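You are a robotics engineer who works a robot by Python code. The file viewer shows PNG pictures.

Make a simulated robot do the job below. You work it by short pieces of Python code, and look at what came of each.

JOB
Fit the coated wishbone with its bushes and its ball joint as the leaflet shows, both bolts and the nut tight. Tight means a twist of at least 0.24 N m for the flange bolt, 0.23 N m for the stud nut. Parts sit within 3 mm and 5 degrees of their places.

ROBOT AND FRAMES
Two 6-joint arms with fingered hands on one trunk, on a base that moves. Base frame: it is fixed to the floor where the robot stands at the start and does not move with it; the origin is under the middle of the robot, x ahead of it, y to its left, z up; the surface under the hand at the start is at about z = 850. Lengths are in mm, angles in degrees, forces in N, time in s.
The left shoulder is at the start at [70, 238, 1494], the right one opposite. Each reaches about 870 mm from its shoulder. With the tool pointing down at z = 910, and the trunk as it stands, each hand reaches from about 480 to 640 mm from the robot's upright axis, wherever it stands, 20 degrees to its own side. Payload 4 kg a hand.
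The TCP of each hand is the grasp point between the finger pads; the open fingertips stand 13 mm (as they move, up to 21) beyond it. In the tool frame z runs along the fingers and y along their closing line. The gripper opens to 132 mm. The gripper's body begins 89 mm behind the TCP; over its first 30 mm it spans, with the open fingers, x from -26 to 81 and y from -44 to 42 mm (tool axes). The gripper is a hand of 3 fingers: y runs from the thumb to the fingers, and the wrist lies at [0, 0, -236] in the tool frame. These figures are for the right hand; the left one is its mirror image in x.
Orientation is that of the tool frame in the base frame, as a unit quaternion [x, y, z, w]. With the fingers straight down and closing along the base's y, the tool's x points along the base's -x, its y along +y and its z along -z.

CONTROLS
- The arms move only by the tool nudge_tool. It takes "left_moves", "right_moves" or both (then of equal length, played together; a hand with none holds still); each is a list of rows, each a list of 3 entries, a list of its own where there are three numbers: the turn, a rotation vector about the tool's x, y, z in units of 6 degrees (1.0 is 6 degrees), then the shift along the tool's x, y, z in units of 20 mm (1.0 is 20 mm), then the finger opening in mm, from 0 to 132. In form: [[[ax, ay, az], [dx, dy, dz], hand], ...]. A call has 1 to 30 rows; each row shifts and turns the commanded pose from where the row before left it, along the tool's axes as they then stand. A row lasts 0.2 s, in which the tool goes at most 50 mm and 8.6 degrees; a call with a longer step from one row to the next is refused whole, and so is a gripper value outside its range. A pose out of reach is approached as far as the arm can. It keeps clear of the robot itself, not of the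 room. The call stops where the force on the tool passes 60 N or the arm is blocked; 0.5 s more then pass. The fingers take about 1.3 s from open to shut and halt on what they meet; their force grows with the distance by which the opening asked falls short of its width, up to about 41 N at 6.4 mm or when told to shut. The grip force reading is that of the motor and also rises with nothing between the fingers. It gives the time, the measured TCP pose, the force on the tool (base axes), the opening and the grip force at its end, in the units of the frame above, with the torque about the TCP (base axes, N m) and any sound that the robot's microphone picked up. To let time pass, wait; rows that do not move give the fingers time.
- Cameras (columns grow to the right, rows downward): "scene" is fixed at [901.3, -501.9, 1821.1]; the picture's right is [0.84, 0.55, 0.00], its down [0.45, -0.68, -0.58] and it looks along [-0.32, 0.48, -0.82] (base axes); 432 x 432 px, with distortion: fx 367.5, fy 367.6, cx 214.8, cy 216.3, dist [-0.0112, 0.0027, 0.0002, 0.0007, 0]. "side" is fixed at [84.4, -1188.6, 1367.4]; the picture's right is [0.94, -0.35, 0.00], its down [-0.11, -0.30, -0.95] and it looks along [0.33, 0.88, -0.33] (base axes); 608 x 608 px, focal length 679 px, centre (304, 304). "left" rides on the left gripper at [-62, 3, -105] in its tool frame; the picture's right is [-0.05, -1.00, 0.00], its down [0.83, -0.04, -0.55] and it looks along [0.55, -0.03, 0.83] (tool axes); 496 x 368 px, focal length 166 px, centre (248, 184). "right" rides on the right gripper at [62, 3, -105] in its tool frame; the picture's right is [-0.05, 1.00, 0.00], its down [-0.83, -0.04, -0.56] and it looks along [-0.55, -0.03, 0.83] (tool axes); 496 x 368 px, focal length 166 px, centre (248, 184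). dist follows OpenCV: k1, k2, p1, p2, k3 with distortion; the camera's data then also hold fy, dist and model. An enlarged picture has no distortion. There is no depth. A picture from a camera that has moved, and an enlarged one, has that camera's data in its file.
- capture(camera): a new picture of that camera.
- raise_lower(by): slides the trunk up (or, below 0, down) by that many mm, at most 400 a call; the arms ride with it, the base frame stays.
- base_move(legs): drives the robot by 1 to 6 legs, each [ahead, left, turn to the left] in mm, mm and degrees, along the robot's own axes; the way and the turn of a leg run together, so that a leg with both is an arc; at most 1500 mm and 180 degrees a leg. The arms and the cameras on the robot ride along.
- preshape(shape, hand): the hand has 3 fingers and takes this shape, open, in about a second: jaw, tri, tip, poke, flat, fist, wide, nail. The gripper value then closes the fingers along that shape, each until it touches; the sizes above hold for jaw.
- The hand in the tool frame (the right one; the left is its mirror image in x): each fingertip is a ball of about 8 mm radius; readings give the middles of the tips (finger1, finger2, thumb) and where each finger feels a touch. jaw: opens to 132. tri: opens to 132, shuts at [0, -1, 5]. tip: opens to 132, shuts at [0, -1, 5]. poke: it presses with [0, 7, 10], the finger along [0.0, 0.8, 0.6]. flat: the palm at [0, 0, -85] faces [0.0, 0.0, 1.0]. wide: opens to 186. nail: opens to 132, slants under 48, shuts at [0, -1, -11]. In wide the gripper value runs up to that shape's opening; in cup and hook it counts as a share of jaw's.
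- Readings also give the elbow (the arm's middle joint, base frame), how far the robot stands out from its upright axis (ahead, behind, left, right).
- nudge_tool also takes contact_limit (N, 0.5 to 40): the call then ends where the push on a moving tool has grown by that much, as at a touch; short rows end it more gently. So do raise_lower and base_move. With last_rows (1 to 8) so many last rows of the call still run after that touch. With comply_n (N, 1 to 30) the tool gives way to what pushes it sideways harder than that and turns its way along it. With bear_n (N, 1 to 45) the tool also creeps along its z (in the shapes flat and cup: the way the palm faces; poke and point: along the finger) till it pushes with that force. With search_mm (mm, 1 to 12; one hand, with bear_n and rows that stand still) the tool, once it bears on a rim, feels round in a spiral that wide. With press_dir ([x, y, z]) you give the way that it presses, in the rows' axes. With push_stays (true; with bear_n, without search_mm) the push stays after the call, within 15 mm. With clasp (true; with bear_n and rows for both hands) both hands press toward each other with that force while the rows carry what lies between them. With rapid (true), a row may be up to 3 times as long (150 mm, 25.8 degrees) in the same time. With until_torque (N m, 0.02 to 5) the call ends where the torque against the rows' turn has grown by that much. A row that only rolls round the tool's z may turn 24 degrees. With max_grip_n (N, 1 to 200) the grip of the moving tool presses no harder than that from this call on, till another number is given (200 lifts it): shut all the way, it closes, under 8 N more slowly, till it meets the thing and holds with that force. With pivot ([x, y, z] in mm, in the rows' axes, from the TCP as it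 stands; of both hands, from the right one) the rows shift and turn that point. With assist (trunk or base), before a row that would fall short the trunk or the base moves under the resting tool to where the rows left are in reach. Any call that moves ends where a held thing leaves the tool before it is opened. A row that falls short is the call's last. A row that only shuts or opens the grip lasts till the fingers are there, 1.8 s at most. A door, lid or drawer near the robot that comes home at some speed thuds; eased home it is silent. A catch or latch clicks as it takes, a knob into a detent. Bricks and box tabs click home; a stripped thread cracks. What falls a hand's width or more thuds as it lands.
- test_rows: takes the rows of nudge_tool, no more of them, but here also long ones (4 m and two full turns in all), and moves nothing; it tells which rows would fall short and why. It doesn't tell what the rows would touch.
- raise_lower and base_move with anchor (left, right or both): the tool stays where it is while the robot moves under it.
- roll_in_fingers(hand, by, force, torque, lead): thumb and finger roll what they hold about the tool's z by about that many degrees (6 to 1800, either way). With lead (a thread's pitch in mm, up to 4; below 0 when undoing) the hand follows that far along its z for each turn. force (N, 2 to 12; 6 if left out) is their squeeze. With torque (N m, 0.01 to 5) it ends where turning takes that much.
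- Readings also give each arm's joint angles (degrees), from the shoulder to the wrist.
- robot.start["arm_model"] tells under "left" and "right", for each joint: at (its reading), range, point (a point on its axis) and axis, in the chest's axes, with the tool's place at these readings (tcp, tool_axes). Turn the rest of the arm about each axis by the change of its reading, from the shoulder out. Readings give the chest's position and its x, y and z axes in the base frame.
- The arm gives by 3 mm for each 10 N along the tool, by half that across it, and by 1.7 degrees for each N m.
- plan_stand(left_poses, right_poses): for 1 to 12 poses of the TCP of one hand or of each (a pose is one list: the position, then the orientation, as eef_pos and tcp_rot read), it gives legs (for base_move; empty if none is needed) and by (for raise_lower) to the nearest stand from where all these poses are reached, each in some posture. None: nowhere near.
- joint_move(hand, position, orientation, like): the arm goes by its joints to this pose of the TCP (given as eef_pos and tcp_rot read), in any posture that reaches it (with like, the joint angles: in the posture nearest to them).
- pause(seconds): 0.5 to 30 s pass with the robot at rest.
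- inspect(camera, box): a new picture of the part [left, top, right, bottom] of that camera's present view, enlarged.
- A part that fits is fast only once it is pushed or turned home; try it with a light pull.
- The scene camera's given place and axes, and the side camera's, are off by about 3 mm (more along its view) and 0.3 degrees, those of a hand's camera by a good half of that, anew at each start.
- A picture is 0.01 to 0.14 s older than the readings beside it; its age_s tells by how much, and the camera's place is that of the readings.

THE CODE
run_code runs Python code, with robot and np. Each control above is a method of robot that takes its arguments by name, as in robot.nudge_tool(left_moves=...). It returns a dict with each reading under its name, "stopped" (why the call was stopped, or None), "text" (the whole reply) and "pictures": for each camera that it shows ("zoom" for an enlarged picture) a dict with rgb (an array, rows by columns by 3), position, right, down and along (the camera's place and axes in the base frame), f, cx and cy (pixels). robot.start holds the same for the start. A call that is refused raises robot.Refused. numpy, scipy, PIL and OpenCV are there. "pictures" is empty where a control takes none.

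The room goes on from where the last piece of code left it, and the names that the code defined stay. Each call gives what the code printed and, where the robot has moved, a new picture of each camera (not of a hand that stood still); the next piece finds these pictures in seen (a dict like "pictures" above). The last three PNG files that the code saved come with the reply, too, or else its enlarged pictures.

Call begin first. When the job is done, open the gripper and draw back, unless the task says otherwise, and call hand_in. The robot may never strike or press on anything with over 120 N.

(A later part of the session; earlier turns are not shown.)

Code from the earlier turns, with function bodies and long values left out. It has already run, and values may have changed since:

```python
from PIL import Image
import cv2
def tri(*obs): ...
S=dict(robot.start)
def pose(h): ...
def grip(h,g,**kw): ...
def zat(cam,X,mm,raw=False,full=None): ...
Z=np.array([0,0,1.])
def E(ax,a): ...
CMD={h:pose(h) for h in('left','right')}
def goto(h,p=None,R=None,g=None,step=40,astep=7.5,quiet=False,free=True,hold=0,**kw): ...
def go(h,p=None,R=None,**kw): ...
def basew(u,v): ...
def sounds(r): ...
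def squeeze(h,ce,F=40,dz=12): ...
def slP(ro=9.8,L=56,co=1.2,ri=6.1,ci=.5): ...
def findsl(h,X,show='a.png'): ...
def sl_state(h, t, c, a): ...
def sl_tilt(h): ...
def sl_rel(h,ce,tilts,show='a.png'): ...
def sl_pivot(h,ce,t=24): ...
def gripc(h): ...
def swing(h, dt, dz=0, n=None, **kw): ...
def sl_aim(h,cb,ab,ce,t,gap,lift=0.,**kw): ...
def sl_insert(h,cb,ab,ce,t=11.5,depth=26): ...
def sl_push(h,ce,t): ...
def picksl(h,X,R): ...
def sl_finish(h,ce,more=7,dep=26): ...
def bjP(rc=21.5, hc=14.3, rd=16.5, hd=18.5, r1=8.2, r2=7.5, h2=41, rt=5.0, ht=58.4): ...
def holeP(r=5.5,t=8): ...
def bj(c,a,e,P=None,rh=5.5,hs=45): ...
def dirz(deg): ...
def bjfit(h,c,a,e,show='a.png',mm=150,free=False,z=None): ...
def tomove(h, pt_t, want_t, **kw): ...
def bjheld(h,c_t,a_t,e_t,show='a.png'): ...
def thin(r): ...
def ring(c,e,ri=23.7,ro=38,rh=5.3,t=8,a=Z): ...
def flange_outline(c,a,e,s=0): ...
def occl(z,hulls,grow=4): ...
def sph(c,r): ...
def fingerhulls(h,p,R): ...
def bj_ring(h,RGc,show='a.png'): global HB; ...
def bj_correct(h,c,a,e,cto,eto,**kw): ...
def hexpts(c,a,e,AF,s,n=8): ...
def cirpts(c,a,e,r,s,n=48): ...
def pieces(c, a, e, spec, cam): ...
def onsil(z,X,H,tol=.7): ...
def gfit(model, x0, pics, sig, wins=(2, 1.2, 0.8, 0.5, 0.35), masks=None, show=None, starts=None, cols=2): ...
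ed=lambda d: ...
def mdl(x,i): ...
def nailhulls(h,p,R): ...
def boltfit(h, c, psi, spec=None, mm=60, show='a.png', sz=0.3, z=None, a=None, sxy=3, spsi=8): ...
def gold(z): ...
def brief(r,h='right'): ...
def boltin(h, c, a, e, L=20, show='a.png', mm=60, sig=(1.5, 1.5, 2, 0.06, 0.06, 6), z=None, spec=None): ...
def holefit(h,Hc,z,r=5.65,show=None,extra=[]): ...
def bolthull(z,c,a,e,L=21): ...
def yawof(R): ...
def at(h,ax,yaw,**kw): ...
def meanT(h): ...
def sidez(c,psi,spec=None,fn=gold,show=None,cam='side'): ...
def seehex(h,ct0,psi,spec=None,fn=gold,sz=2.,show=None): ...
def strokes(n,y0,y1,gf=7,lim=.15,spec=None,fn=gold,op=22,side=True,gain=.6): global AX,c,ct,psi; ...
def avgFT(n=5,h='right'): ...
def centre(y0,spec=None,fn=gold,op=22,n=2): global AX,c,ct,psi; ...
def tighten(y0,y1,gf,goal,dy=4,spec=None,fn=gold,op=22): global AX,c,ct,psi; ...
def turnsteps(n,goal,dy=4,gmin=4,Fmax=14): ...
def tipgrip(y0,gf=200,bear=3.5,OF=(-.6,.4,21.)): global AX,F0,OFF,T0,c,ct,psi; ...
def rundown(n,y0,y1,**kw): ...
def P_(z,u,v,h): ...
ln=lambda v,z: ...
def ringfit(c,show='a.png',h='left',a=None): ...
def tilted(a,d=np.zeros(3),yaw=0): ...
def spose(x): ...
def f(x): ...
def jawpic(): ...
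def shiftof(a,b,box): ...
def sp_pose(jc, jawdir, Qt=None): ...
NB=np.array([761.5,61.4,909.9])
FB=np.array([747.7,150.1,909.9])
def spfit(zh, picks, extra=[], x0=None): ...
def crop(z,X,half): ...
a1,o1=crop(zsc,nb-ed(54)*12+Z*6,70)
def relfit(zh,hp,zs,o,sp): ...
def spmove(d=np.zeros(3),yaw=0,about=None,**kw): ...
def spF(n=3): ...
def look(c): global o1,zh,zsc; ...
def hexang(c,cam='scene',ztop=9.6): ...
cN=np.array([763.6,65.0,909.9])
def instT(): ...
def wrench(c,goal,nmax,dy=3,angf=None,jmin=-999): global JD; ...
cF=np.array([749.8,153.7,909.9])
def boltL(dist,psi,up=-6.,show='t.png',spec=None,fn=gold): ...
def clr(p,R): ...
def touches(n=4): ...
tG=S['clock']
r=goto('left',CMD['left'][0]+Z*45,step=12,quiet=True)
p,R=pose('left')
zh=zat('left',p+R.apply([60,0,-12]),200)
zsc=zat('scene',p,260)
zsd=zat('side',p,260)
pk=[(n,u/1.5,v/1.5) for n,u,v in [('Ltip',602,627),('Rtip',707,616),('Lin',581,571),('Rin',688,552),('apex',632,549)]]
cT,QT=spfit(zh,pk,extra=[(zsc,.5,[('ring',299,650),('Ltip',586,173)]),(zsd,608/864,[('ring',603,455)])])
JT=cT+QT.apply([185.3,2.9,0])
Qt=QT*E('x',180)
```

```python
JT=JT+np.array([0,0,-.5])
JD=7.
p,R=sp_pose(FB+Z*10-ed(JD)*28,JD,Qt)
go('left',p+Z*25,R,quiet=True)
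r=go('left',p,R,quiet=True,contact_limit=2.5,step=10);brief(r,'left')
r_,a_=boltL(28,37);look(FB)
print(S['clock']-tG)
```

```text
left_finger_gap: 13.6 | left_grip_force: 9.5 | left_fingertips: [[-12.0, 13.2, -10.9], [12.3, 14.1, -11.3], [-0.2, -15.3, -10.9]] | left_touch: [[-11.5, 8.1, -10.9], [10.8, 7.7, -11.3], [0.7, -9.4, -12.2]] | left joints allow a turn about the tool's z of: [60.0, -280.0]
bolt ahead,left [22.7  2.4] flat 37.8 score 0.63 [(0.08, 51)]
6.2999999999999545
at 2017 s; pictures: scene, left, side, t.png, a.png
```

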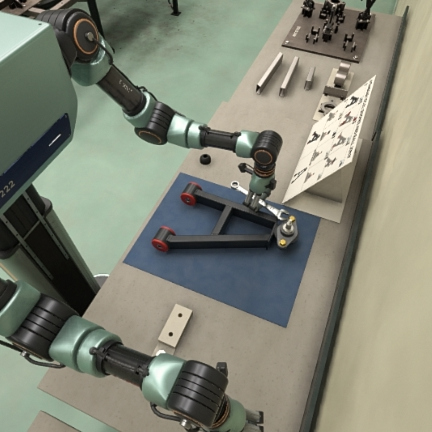

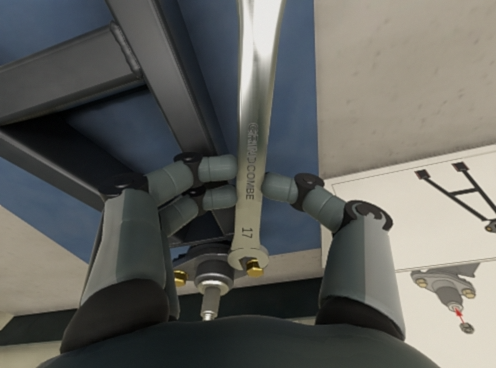

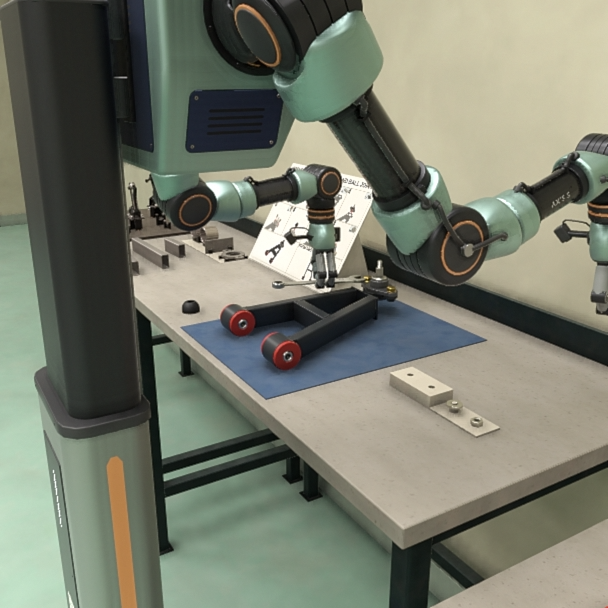

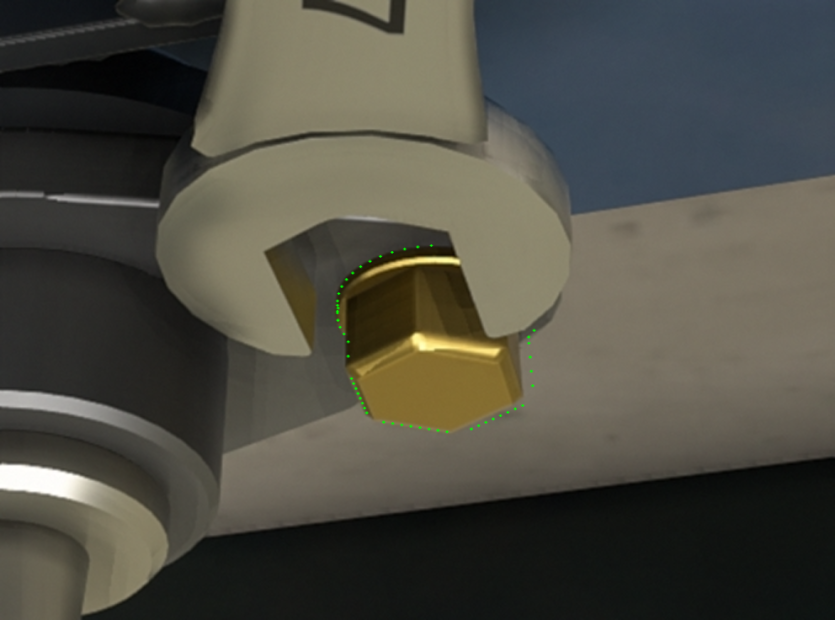

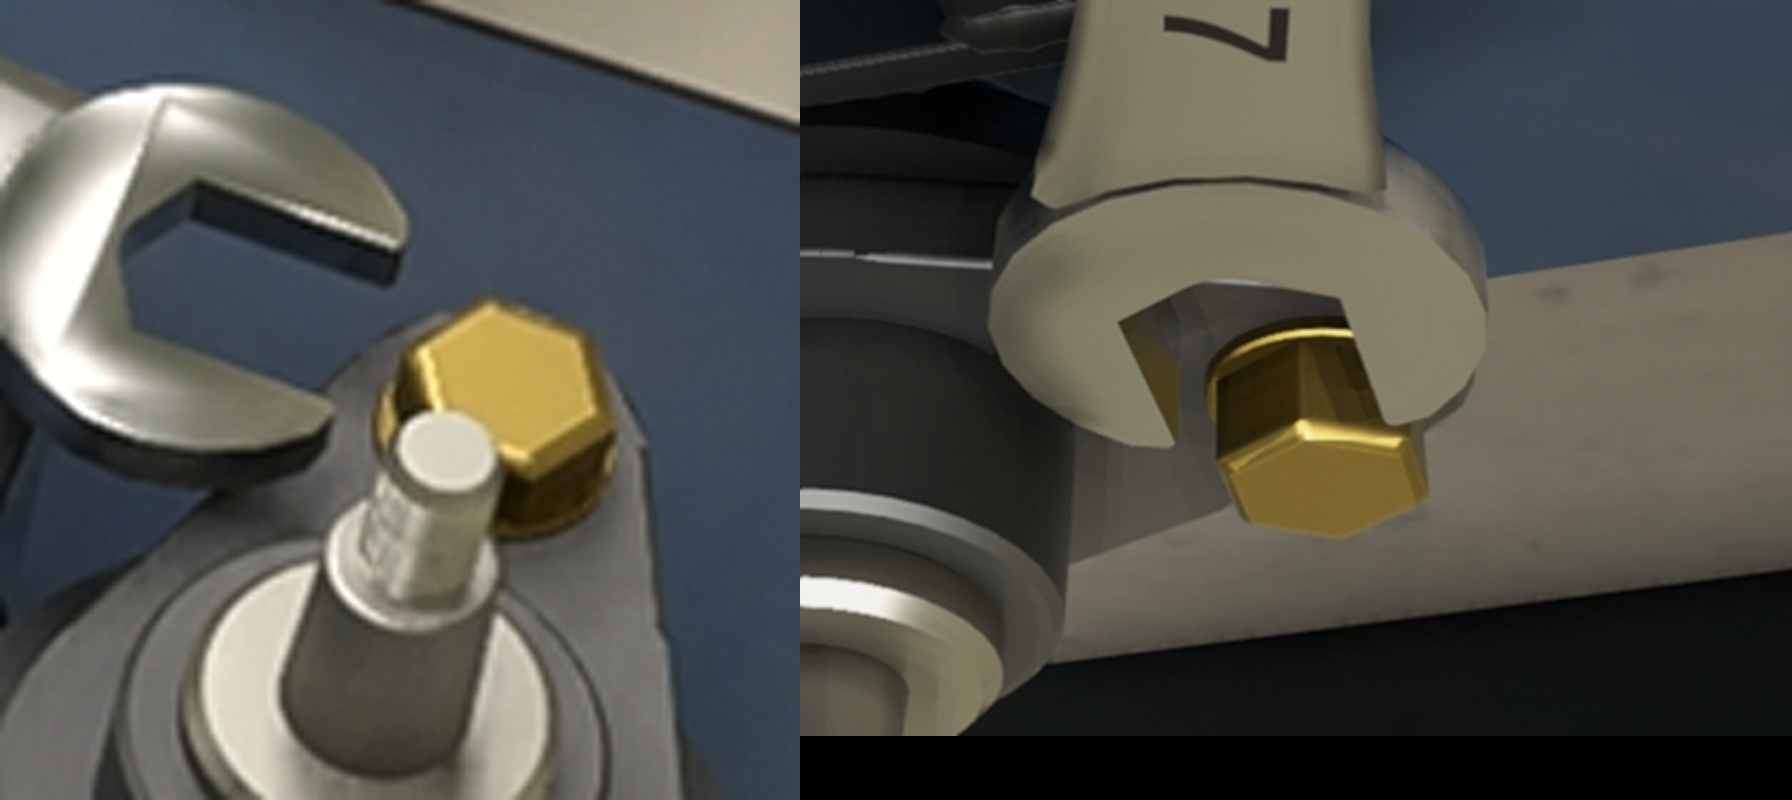

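```python
zsd=zat('side',FB-ed(JD)*12+Z*6,60);Image.fromarray(crop(zsd,FB-ed(JD)*14+Z*6,150)[0]).save('b.png')
```

```text
at 2017 s; pictures: b.png
```

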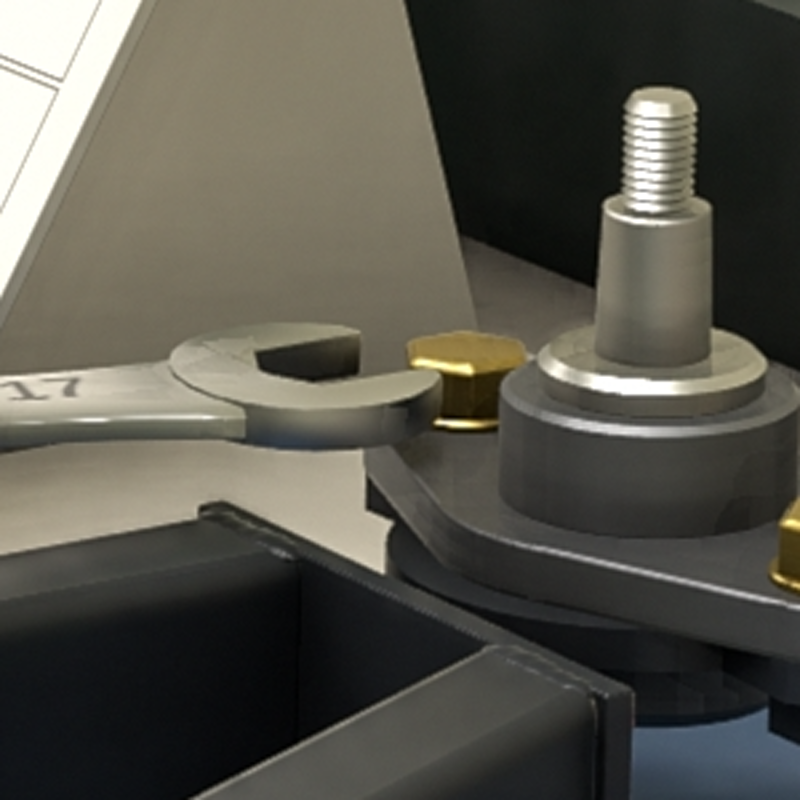

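```python
hp={'Ltip':(371,446),'Rtip':(593,424),'Lin':(320,321),'Rin':(540,297),'top':(527,481)}
sp={'Ltip':(330,408),'Rtip':(402,243),'Lin':(128,330),'Rin':(192,182),'top':(500,387)}
P=relfit(zh,hp,zsc,o1,sp)
_,o2=crop(zsd,FB-ed(JD)*14+Z*6,150)
Q2={}
for n,(u,v) in {'Ltip':(438,372),'Rtip':(360,330),'Rin':(257,352),'top':(467,348)}.items():
    X,e=tri((zsd,o2[0]+u*o2[2],o2[1]+v*o2[2]),(zsc,o1[0]+sp[n][0]*o1[2],o1[1]+sp[n][1]*o1[2]));Q2[n]=X;print(n,X,e)
m=(Q2['Ltip']+Q2['Rtip'])/2;d=Q2['top']-m;print(d@ed(JD),d@ed(JD+90),d[2])
```

```text
Ltip [737.47 139.41 922.78] [0.99, 0.99]
Rtip [734.91 158.04 923.42] [1.18, 1.18]
Lin [718.9  137.36 922.73] [0.91, 0.91]
Rin [716.44 154.51 923.16] [0.81, 0.81]
top [748.57 151.54 920.39] [0.74, 0.74]
mouth dir 8.6 slope 0.008 widths 17.3 18.8 bolt top from throat: ahead,left,up 31.4 0.9 -2.6
Ltip [737.   142.13 921.28] [0.59, 0.59]
Rtip [734.1  161.21 922.26] [1.04, 1.04]
Rin [715.71 156.95 922.17] [0.89, 0.89]
top [747.74 153.63 920.15] [1.2, 1.2]
12.333342216048939 0.4671357133533773 -1.621191240186704
at 2017 s; pictures: none, as the robot has not moved
```

```python
spmove(ed(JD+90)*.7-Z*2.2)
FL0,TL0=avgFT(5,'left');print(FL0,TL0)
p0_=pose('left')[0]
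r=spmove(ed(JD+1)*26,contact_limit=2.2,step=3);brief(r,'left')
print('went',((pose('left')[0]-p0_)@ed(JD)).round(1));spF(2);look(FB);print(S['clock']-tG)
```

```text
[-0.02 -0.15 -1.26] [ 0.   -0.01 -0.01]
left_finger_gap: 13.5 | left_grip_force: 10.0 | left_fingertips: [[-12.0, 13.2, -10.9], [12.3, 14.1, -11.3], [-0.2, -15.3, -10.9]] | left_touch: [[-12.7, 7.5, -11.0], [12.5, 7.8, -10.2], [0.0, -10.2, -11.5]] | left joints allow a turn about the tool's z of: [60.0, -280.0] | stopped in row 9 (left hand): the force on the tool changed by as much as was asked; the commanded pose now lies on the row's line, as far along as the tool got
went 27.0
t 2024 F ahead -1.83 left 0.65 up -0.10 Tz@tcp -0.013 Tz@bolt -0.036 gap 13.5
13.099999999999909
at 2024 s; pictures: scene, left, side, a.png
```

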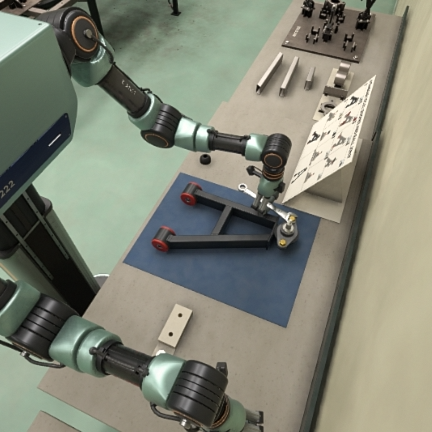

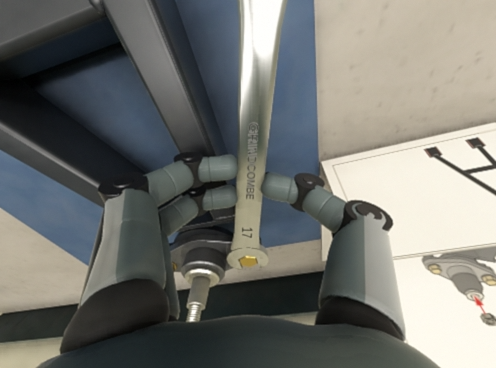

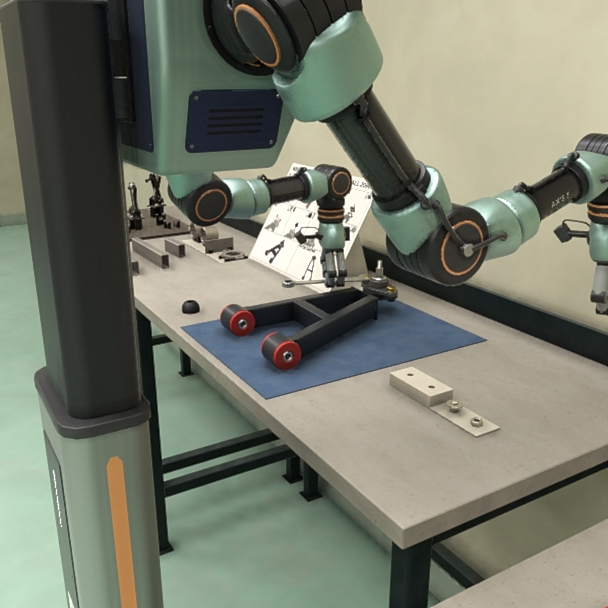

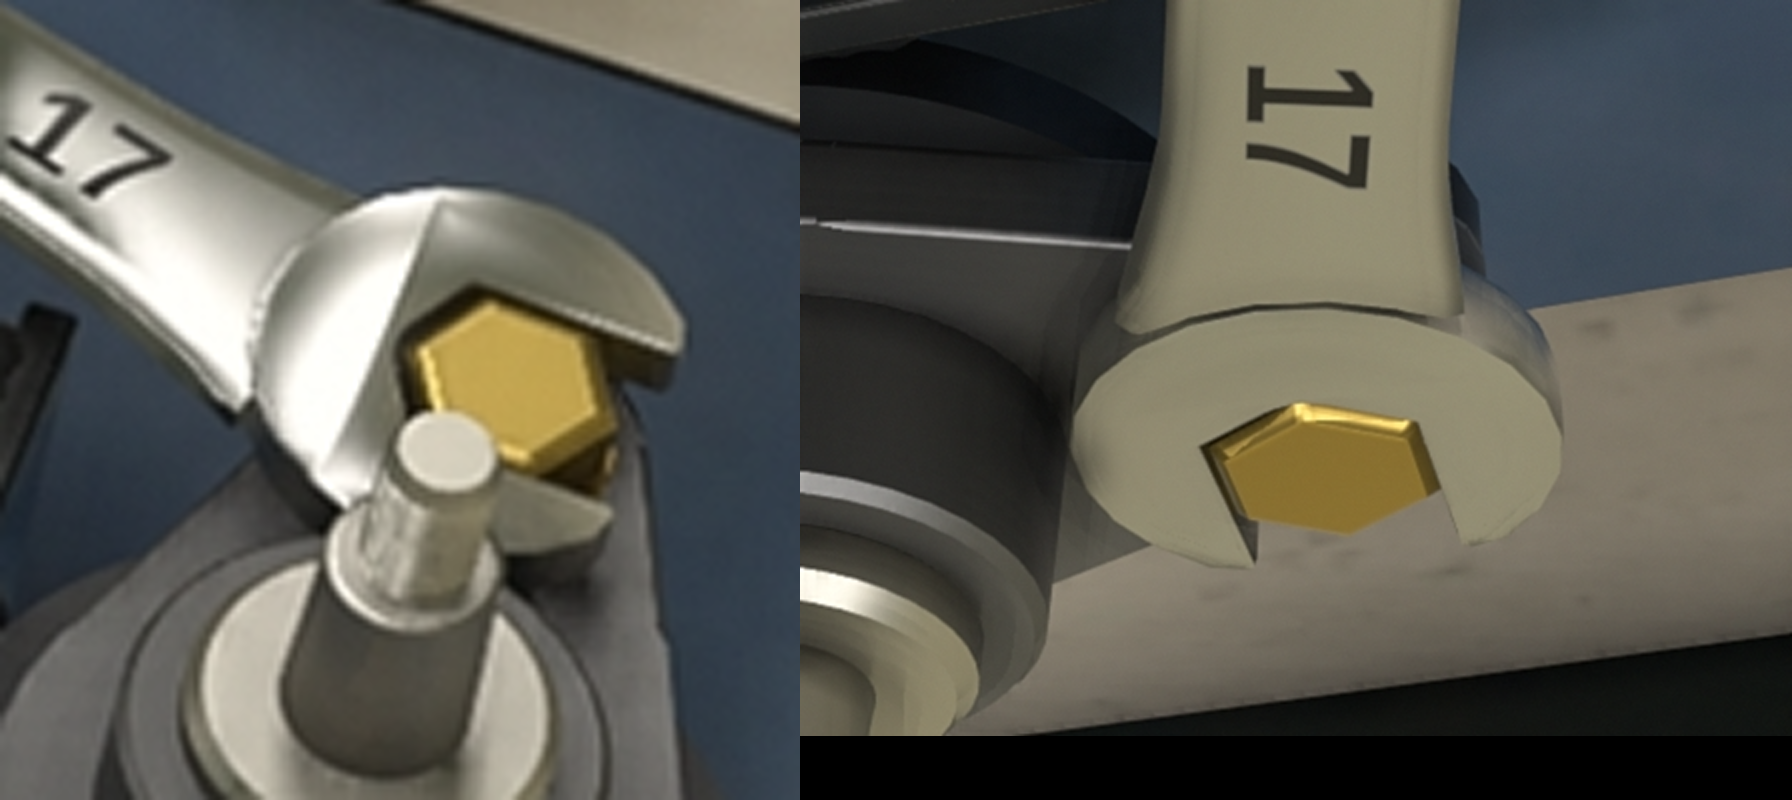

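```python
spmove(-ed(JD)*.4)
out=wrench(cF,.33,7,dy=3,jmin=-27);print(S['left_touch'],S['clock']-tG);look(FB)
```

```text
t 2026 F ahead 0.13 left -0.14 up -0.33 Tz@tcp 0.029 Tz@bolt 0.038 gap 13.5 | first 0.03 mouth 4.0 flat 34.7 [748.7 154.4] 
t 2028 F ahead 0.90 left -3.23 up -0.25 Tz@tcp 0.052 Tz@bolt 0.308 gap 13.1 | first 0.14 mouth 1.0 flat 33.9 [748.7 154.4] 
t 2031 F ahead 1.11 left -3.29 up -0.30 Tz@tcp 0.049 Tz@bolt 0.305 gap 13.1 | first 0.28 mouth -2.0 flat 30.8 [748.7 154.4] 
t 2033 F ahead 0.98 left -3.56 up 0.05 Tz@tcp 0.045 Tz@bolt 0.328 gap 13.1 | first 0.34 mouth -5.0 flat 30.2 [748.6 154.4] 
t 2035 F ahead 0.12 left -3.43 up -0.39 Tz@tcp 0.055 Tz@bolt 0.340 gap 13.2 | first 0.32 mouth -8.0 flat 27.4 [748.6 154.5] 
[[-12.0, 9.4, -10.9], [10.8, 8.8, -10.8], [0.5, -8.8, -11.8]] 24.399999999999864
at 2035 s; pictures: scene, left, side, a.png
```

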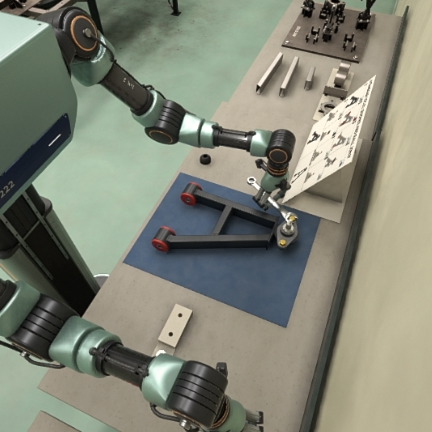

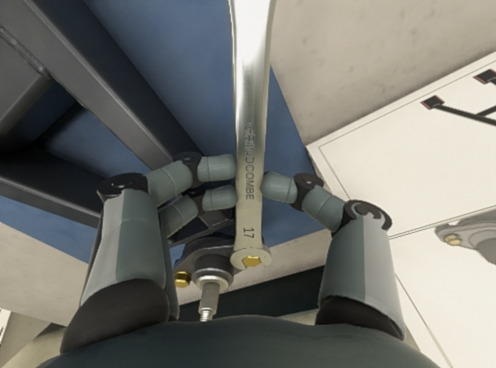

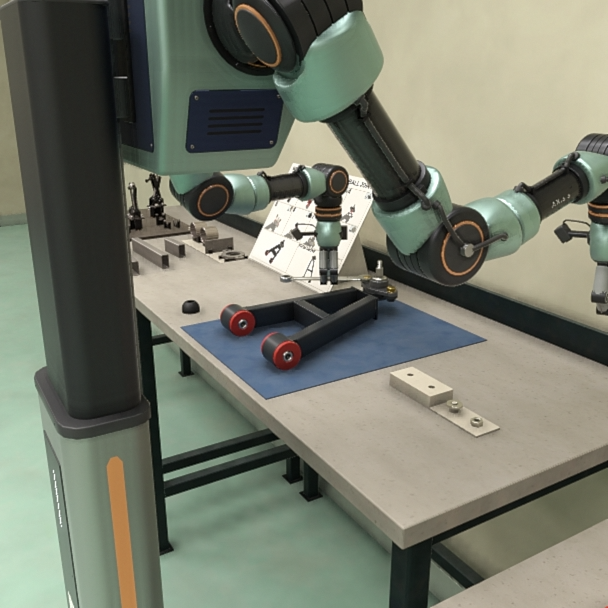

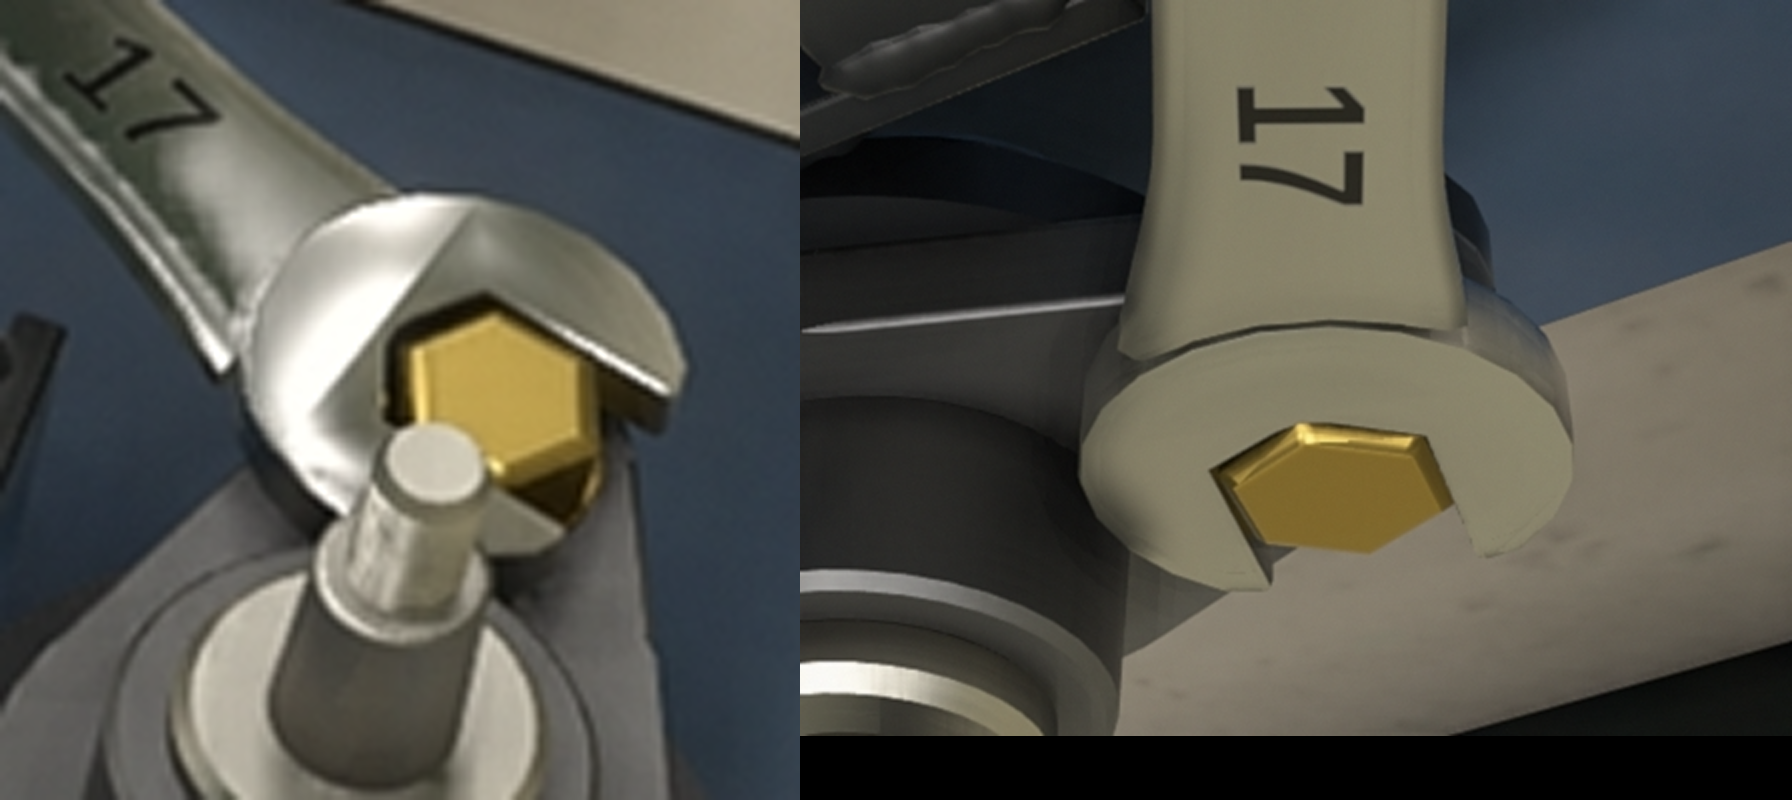

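```python
spF(3)
spmove(yaw=5.5);JD+=5.5
r=spmove(-ed(JD)*28,contact_limit=3,step=5);print(r['stopped'])
spF(5);print(hexang(cF),S['left_touch'],S['clock']-tG)
```

```text
t 2037 F ahead -0.00 left -3.03 up -0.38 Tz@tcp 0.065 Tz@bolt 0.320 gap 13.2
None
t 2042 F ahead 0.07 left 0.09 up -0.08 Tz@tcp -0.002 Tz@bolt -0.011 gap 13.2
(np.float64(28.2465321642953), array([748.57, 154.52])) [[-11.9, 8.0, -10.6], [11.5, 8.4, -11.2], [0.6, -9.8, -11.2]] 31.399999999999864
at 2042 s; pictures: scene, left, side, 3843_zoom.png
```

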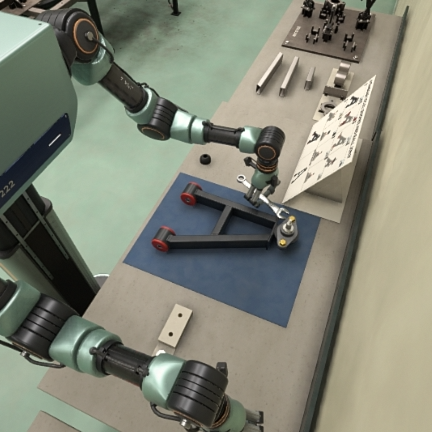

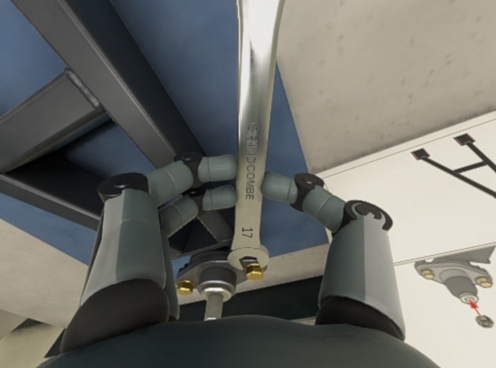

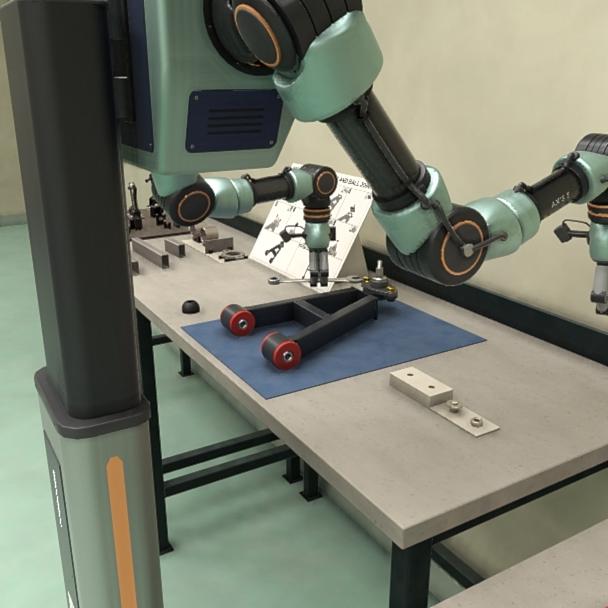

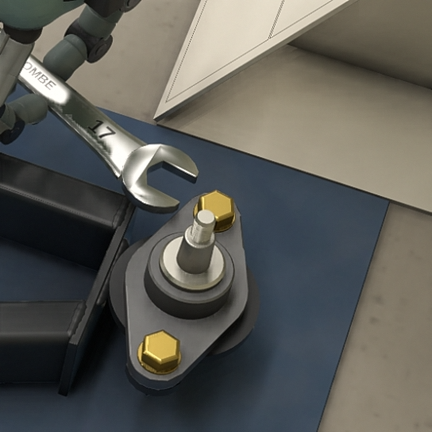

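```python
p,R=CMD['left'];go('left',p-ed(JD)*25+Z*25,R,quiet=True)
JD=53.5
NBc=NB+np.array([.6,1.2,0])
p,R=sp_pose(NBc+Z*8.5-ed(JD)*45,JD,Qt)
go('left',p+Z*25,R,quiet=True)
p,R=sp_pose(NBc+Z*8.5-ed(JD)*28,JD,Qt)
r=go('left',p,R,quiet=True,contact_limit=2.5,step=10);brief(r,'left')
r_,a_=boltL(28,24);look(NB)
print(S['clock']-tG)
```

```text
left_finger_gap: 13.2 | left_grip_force: 10.2 | left_fingertips: [[-11.5, 13.9, -11.6], [12.3, 14.1, -11.3], [-0.2, -15.3, -10.9]] | left_touch: [[-11.8, 8.5, -10.6], [10.8, 7.4, -11.0], [0.0, -10.9, -12.0]] | left joints allow a turn about the tool's z of: [110.0, -230.0]
bolt ahead,left [22.7  1.5] flat 23.7 score 0.61 [(0.09, 52)]
36.200000000000045
at 2047 s; pictures: scene, left, side, t.png, a.png
```

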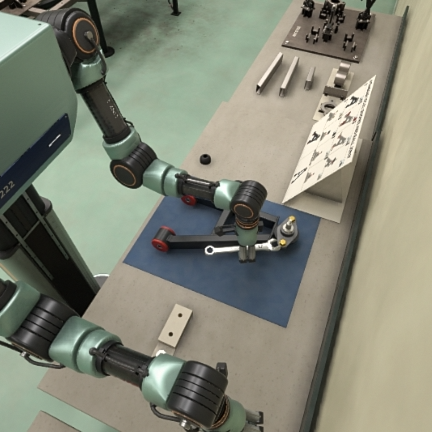

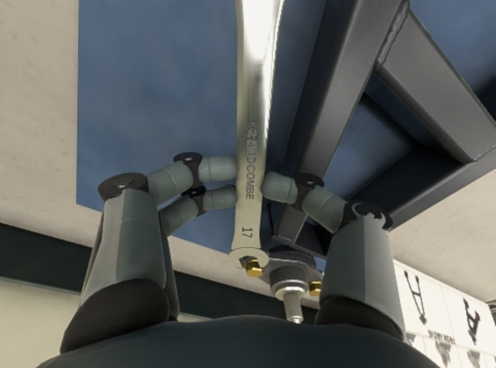

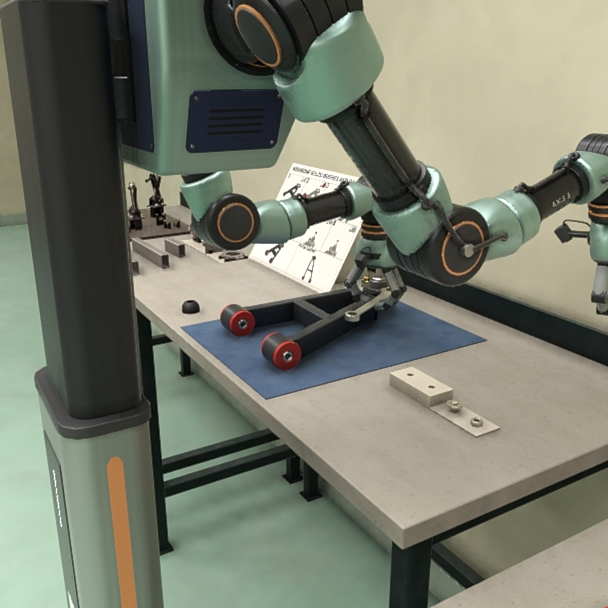

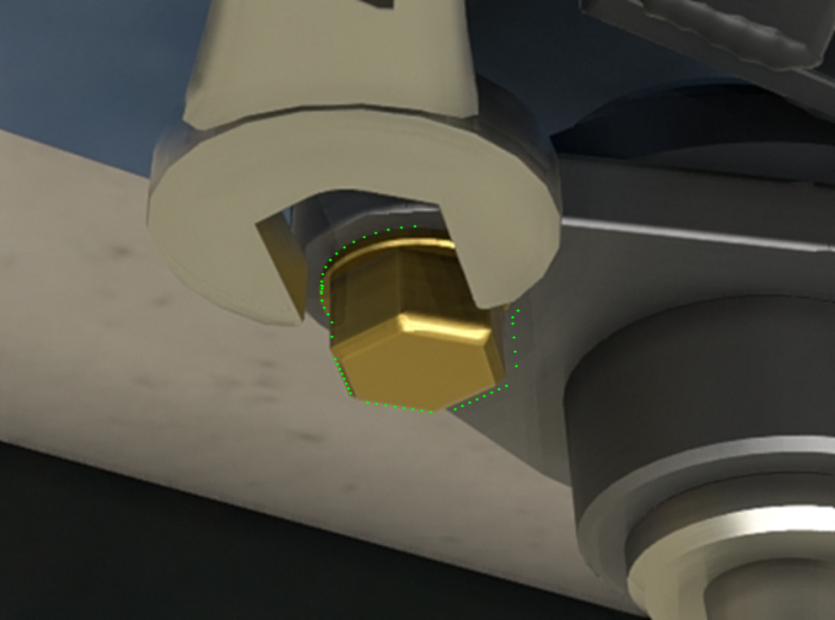

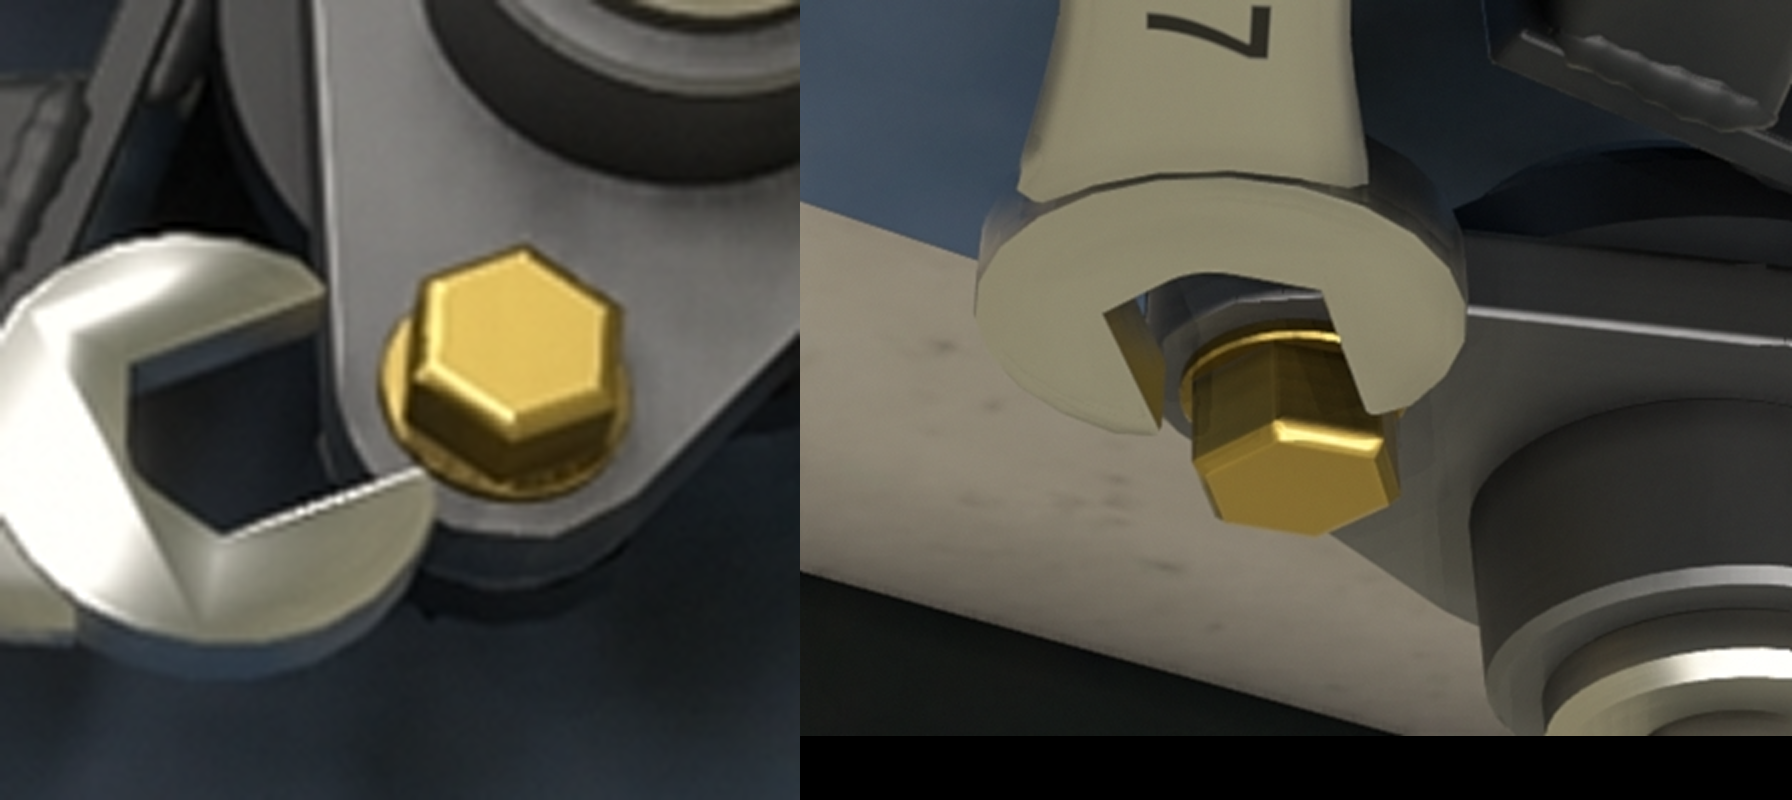

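```python
hp={'Ltip':(358,433),'Rtip':(574,414),'Lin':(304,313),'Rin':(522,289),'top':(500,483)}
sp={'Ltip':(424,472),'Rtip':(324,288),'Lin':(224,538),'Rin':(130,365),'top':(520,333)}
P=relfit(zh,hp,zsc,o1,sp)
```

```text
Ltip [763.72  46.65 921.31] [1.17, 1.17]
Rtip [748.68  57.6  922.01] [1.18, 1.18]
Lin [752.76  31.92 921.3 ] [1.19, 1.19]
Rin [738.52  42.34 921.67] [1.1, 1.1]
top [764.17  63.71 919.81] [1.46, 1.46]
mouth dir 54.8 slope 0.009 widths 17.7 18.6 bolt top from throat: ahead,left,up 32.4 0.1 -1.7
at 2047 s; pictures: none, as the robot has not moved
```

```python
spmove(-Z*1.3)
FL0,TL0=avgFT(5,'left');print(FL0,TL0)
p0_=pose('left')[0]
r=spmove(ed(JD+1)*27,contact_limit=2.2,step=3);brief(r,'left')
print('went',((pose('left')[0]-p0_)@ed(JD)).round(1));spF(2);look(NB);print(S['clock']-tG)
```

```text
[ 0.19 -0.05 -1.39] [-0.  0. -0.]
left_finger_gap: 13.2 | left_grip_force: 9.6 | left_fingertips: [[-11.5, 13.9, -11.6], [12.3, 14.1, -11.3], [-0.2, -15.3, -10.9]] | left_touch: [[-10.3, 7.9, -11.7], [12.0, 8.4, -10.7], [0.0, -9.8, -11.8]] | left joints allow a turn about the tool's z of: [110.0, -230.0] | stopped in row 9 (left hand): the force on the tool changed by as much as was asked; the commanded pose now lies on the row's line, as far along as the tool got
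went 27.6
t 2054 F ahead -0.86 left 0.54 up -0.04 Tz@tcp -0.016 Tz@bolt -0.045 gap 13.2
43.100000000000136
at 2054 s; pictures: scene, left, side, a.png
```

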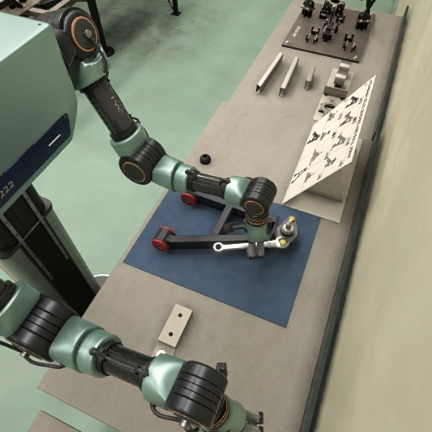

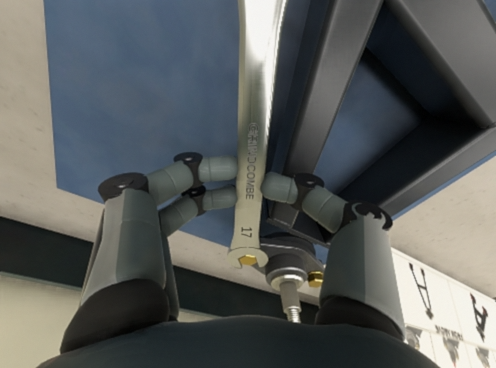

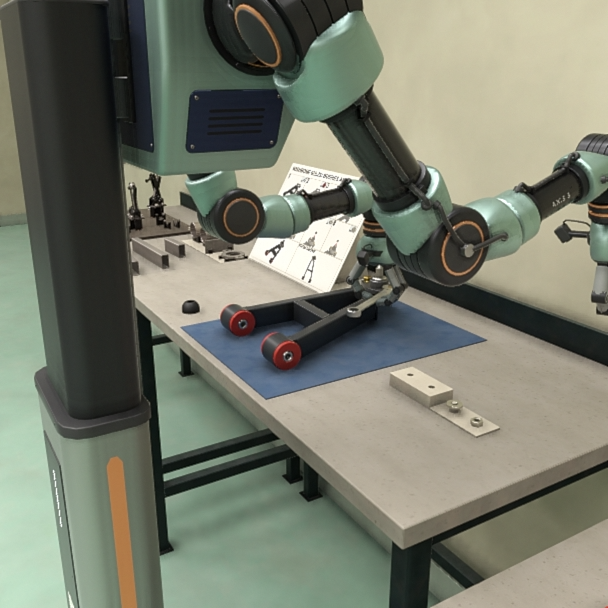

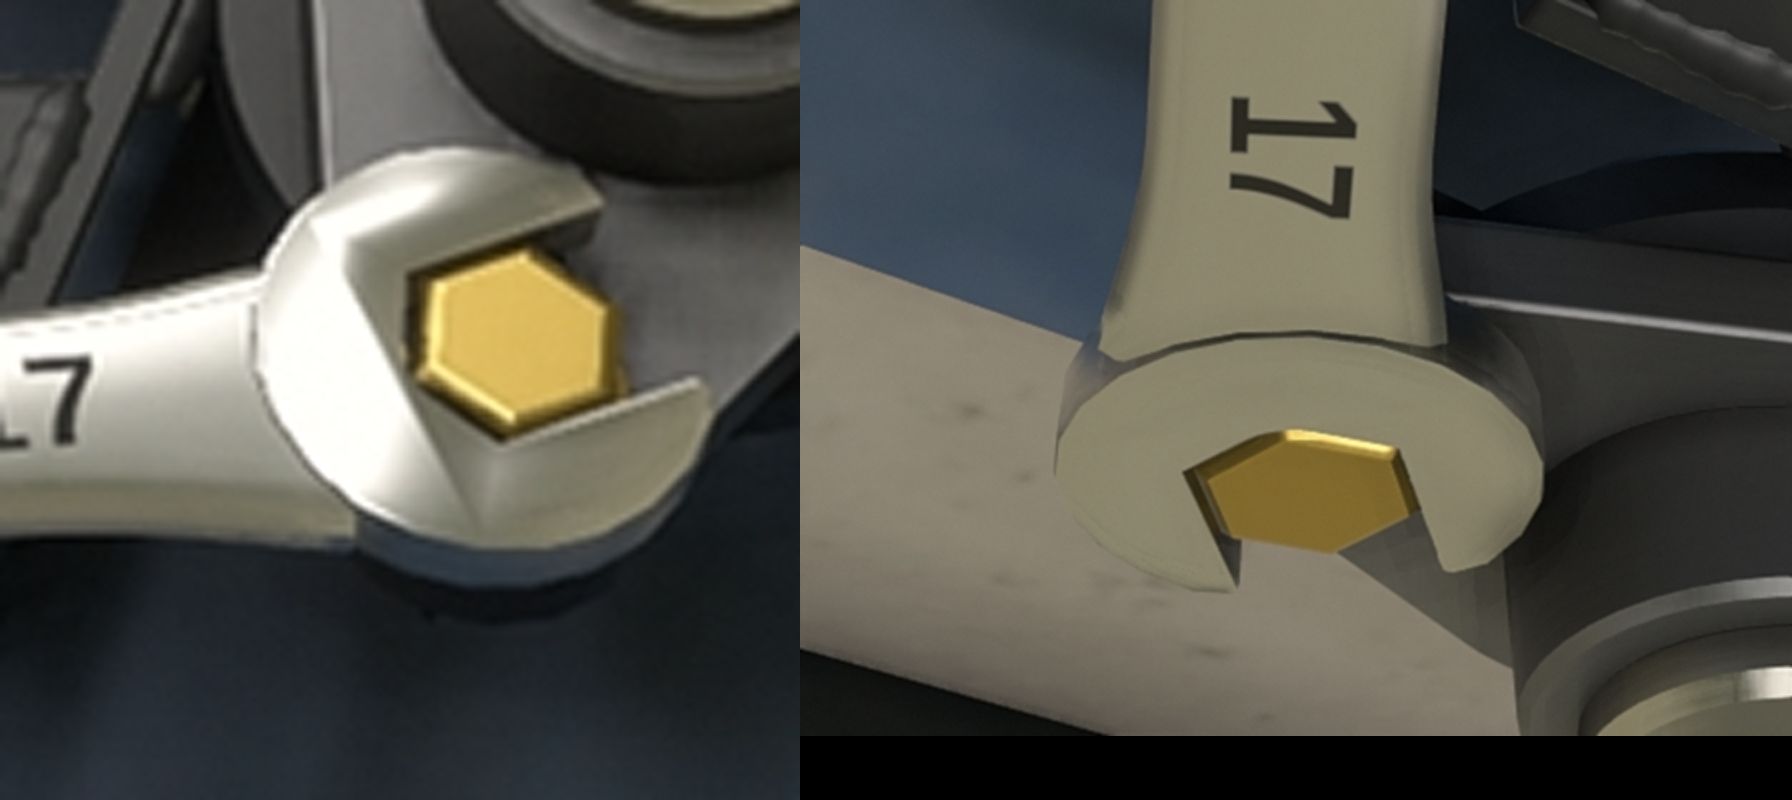

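```python
out=wrench(cN,.33,7,dy=3,jmin=20);print(S['left_touch'],S['clock']-tG);look(NB)
```

```text
t 2056 F ahead -0.95 left -0.71 up -0.11 Tz@tcp 0.011 Tz@bolt 0.087 gap 13.2 | first 0.09 mouth 50.5 flat 24.1 [763.2  65.2] 
t 2058 F ahead -0.62 left -3.05 up -0.48 Tz@tcp 0.021 Tz@bolt 0.287 gap 13.2 | first 0.20 mouth 47.5 flat 23.9 [763.1  65.2] 
t 2060 F ahead -0.47 left -3.64 up -0.12 Tz@tcp 0.041 Tz@bolt 0.355 gap 13.2 | first 0.40 mouth 44.5 flat 20.1 [763.2  65.3] 
[[-11.7, 9.5, -11.0], [10.9, 8.2, -10.4], [0.8, -8.4, -12.3]] 49.700000000000045
at 2060 s; pictures: scene, left, side, a.png
```

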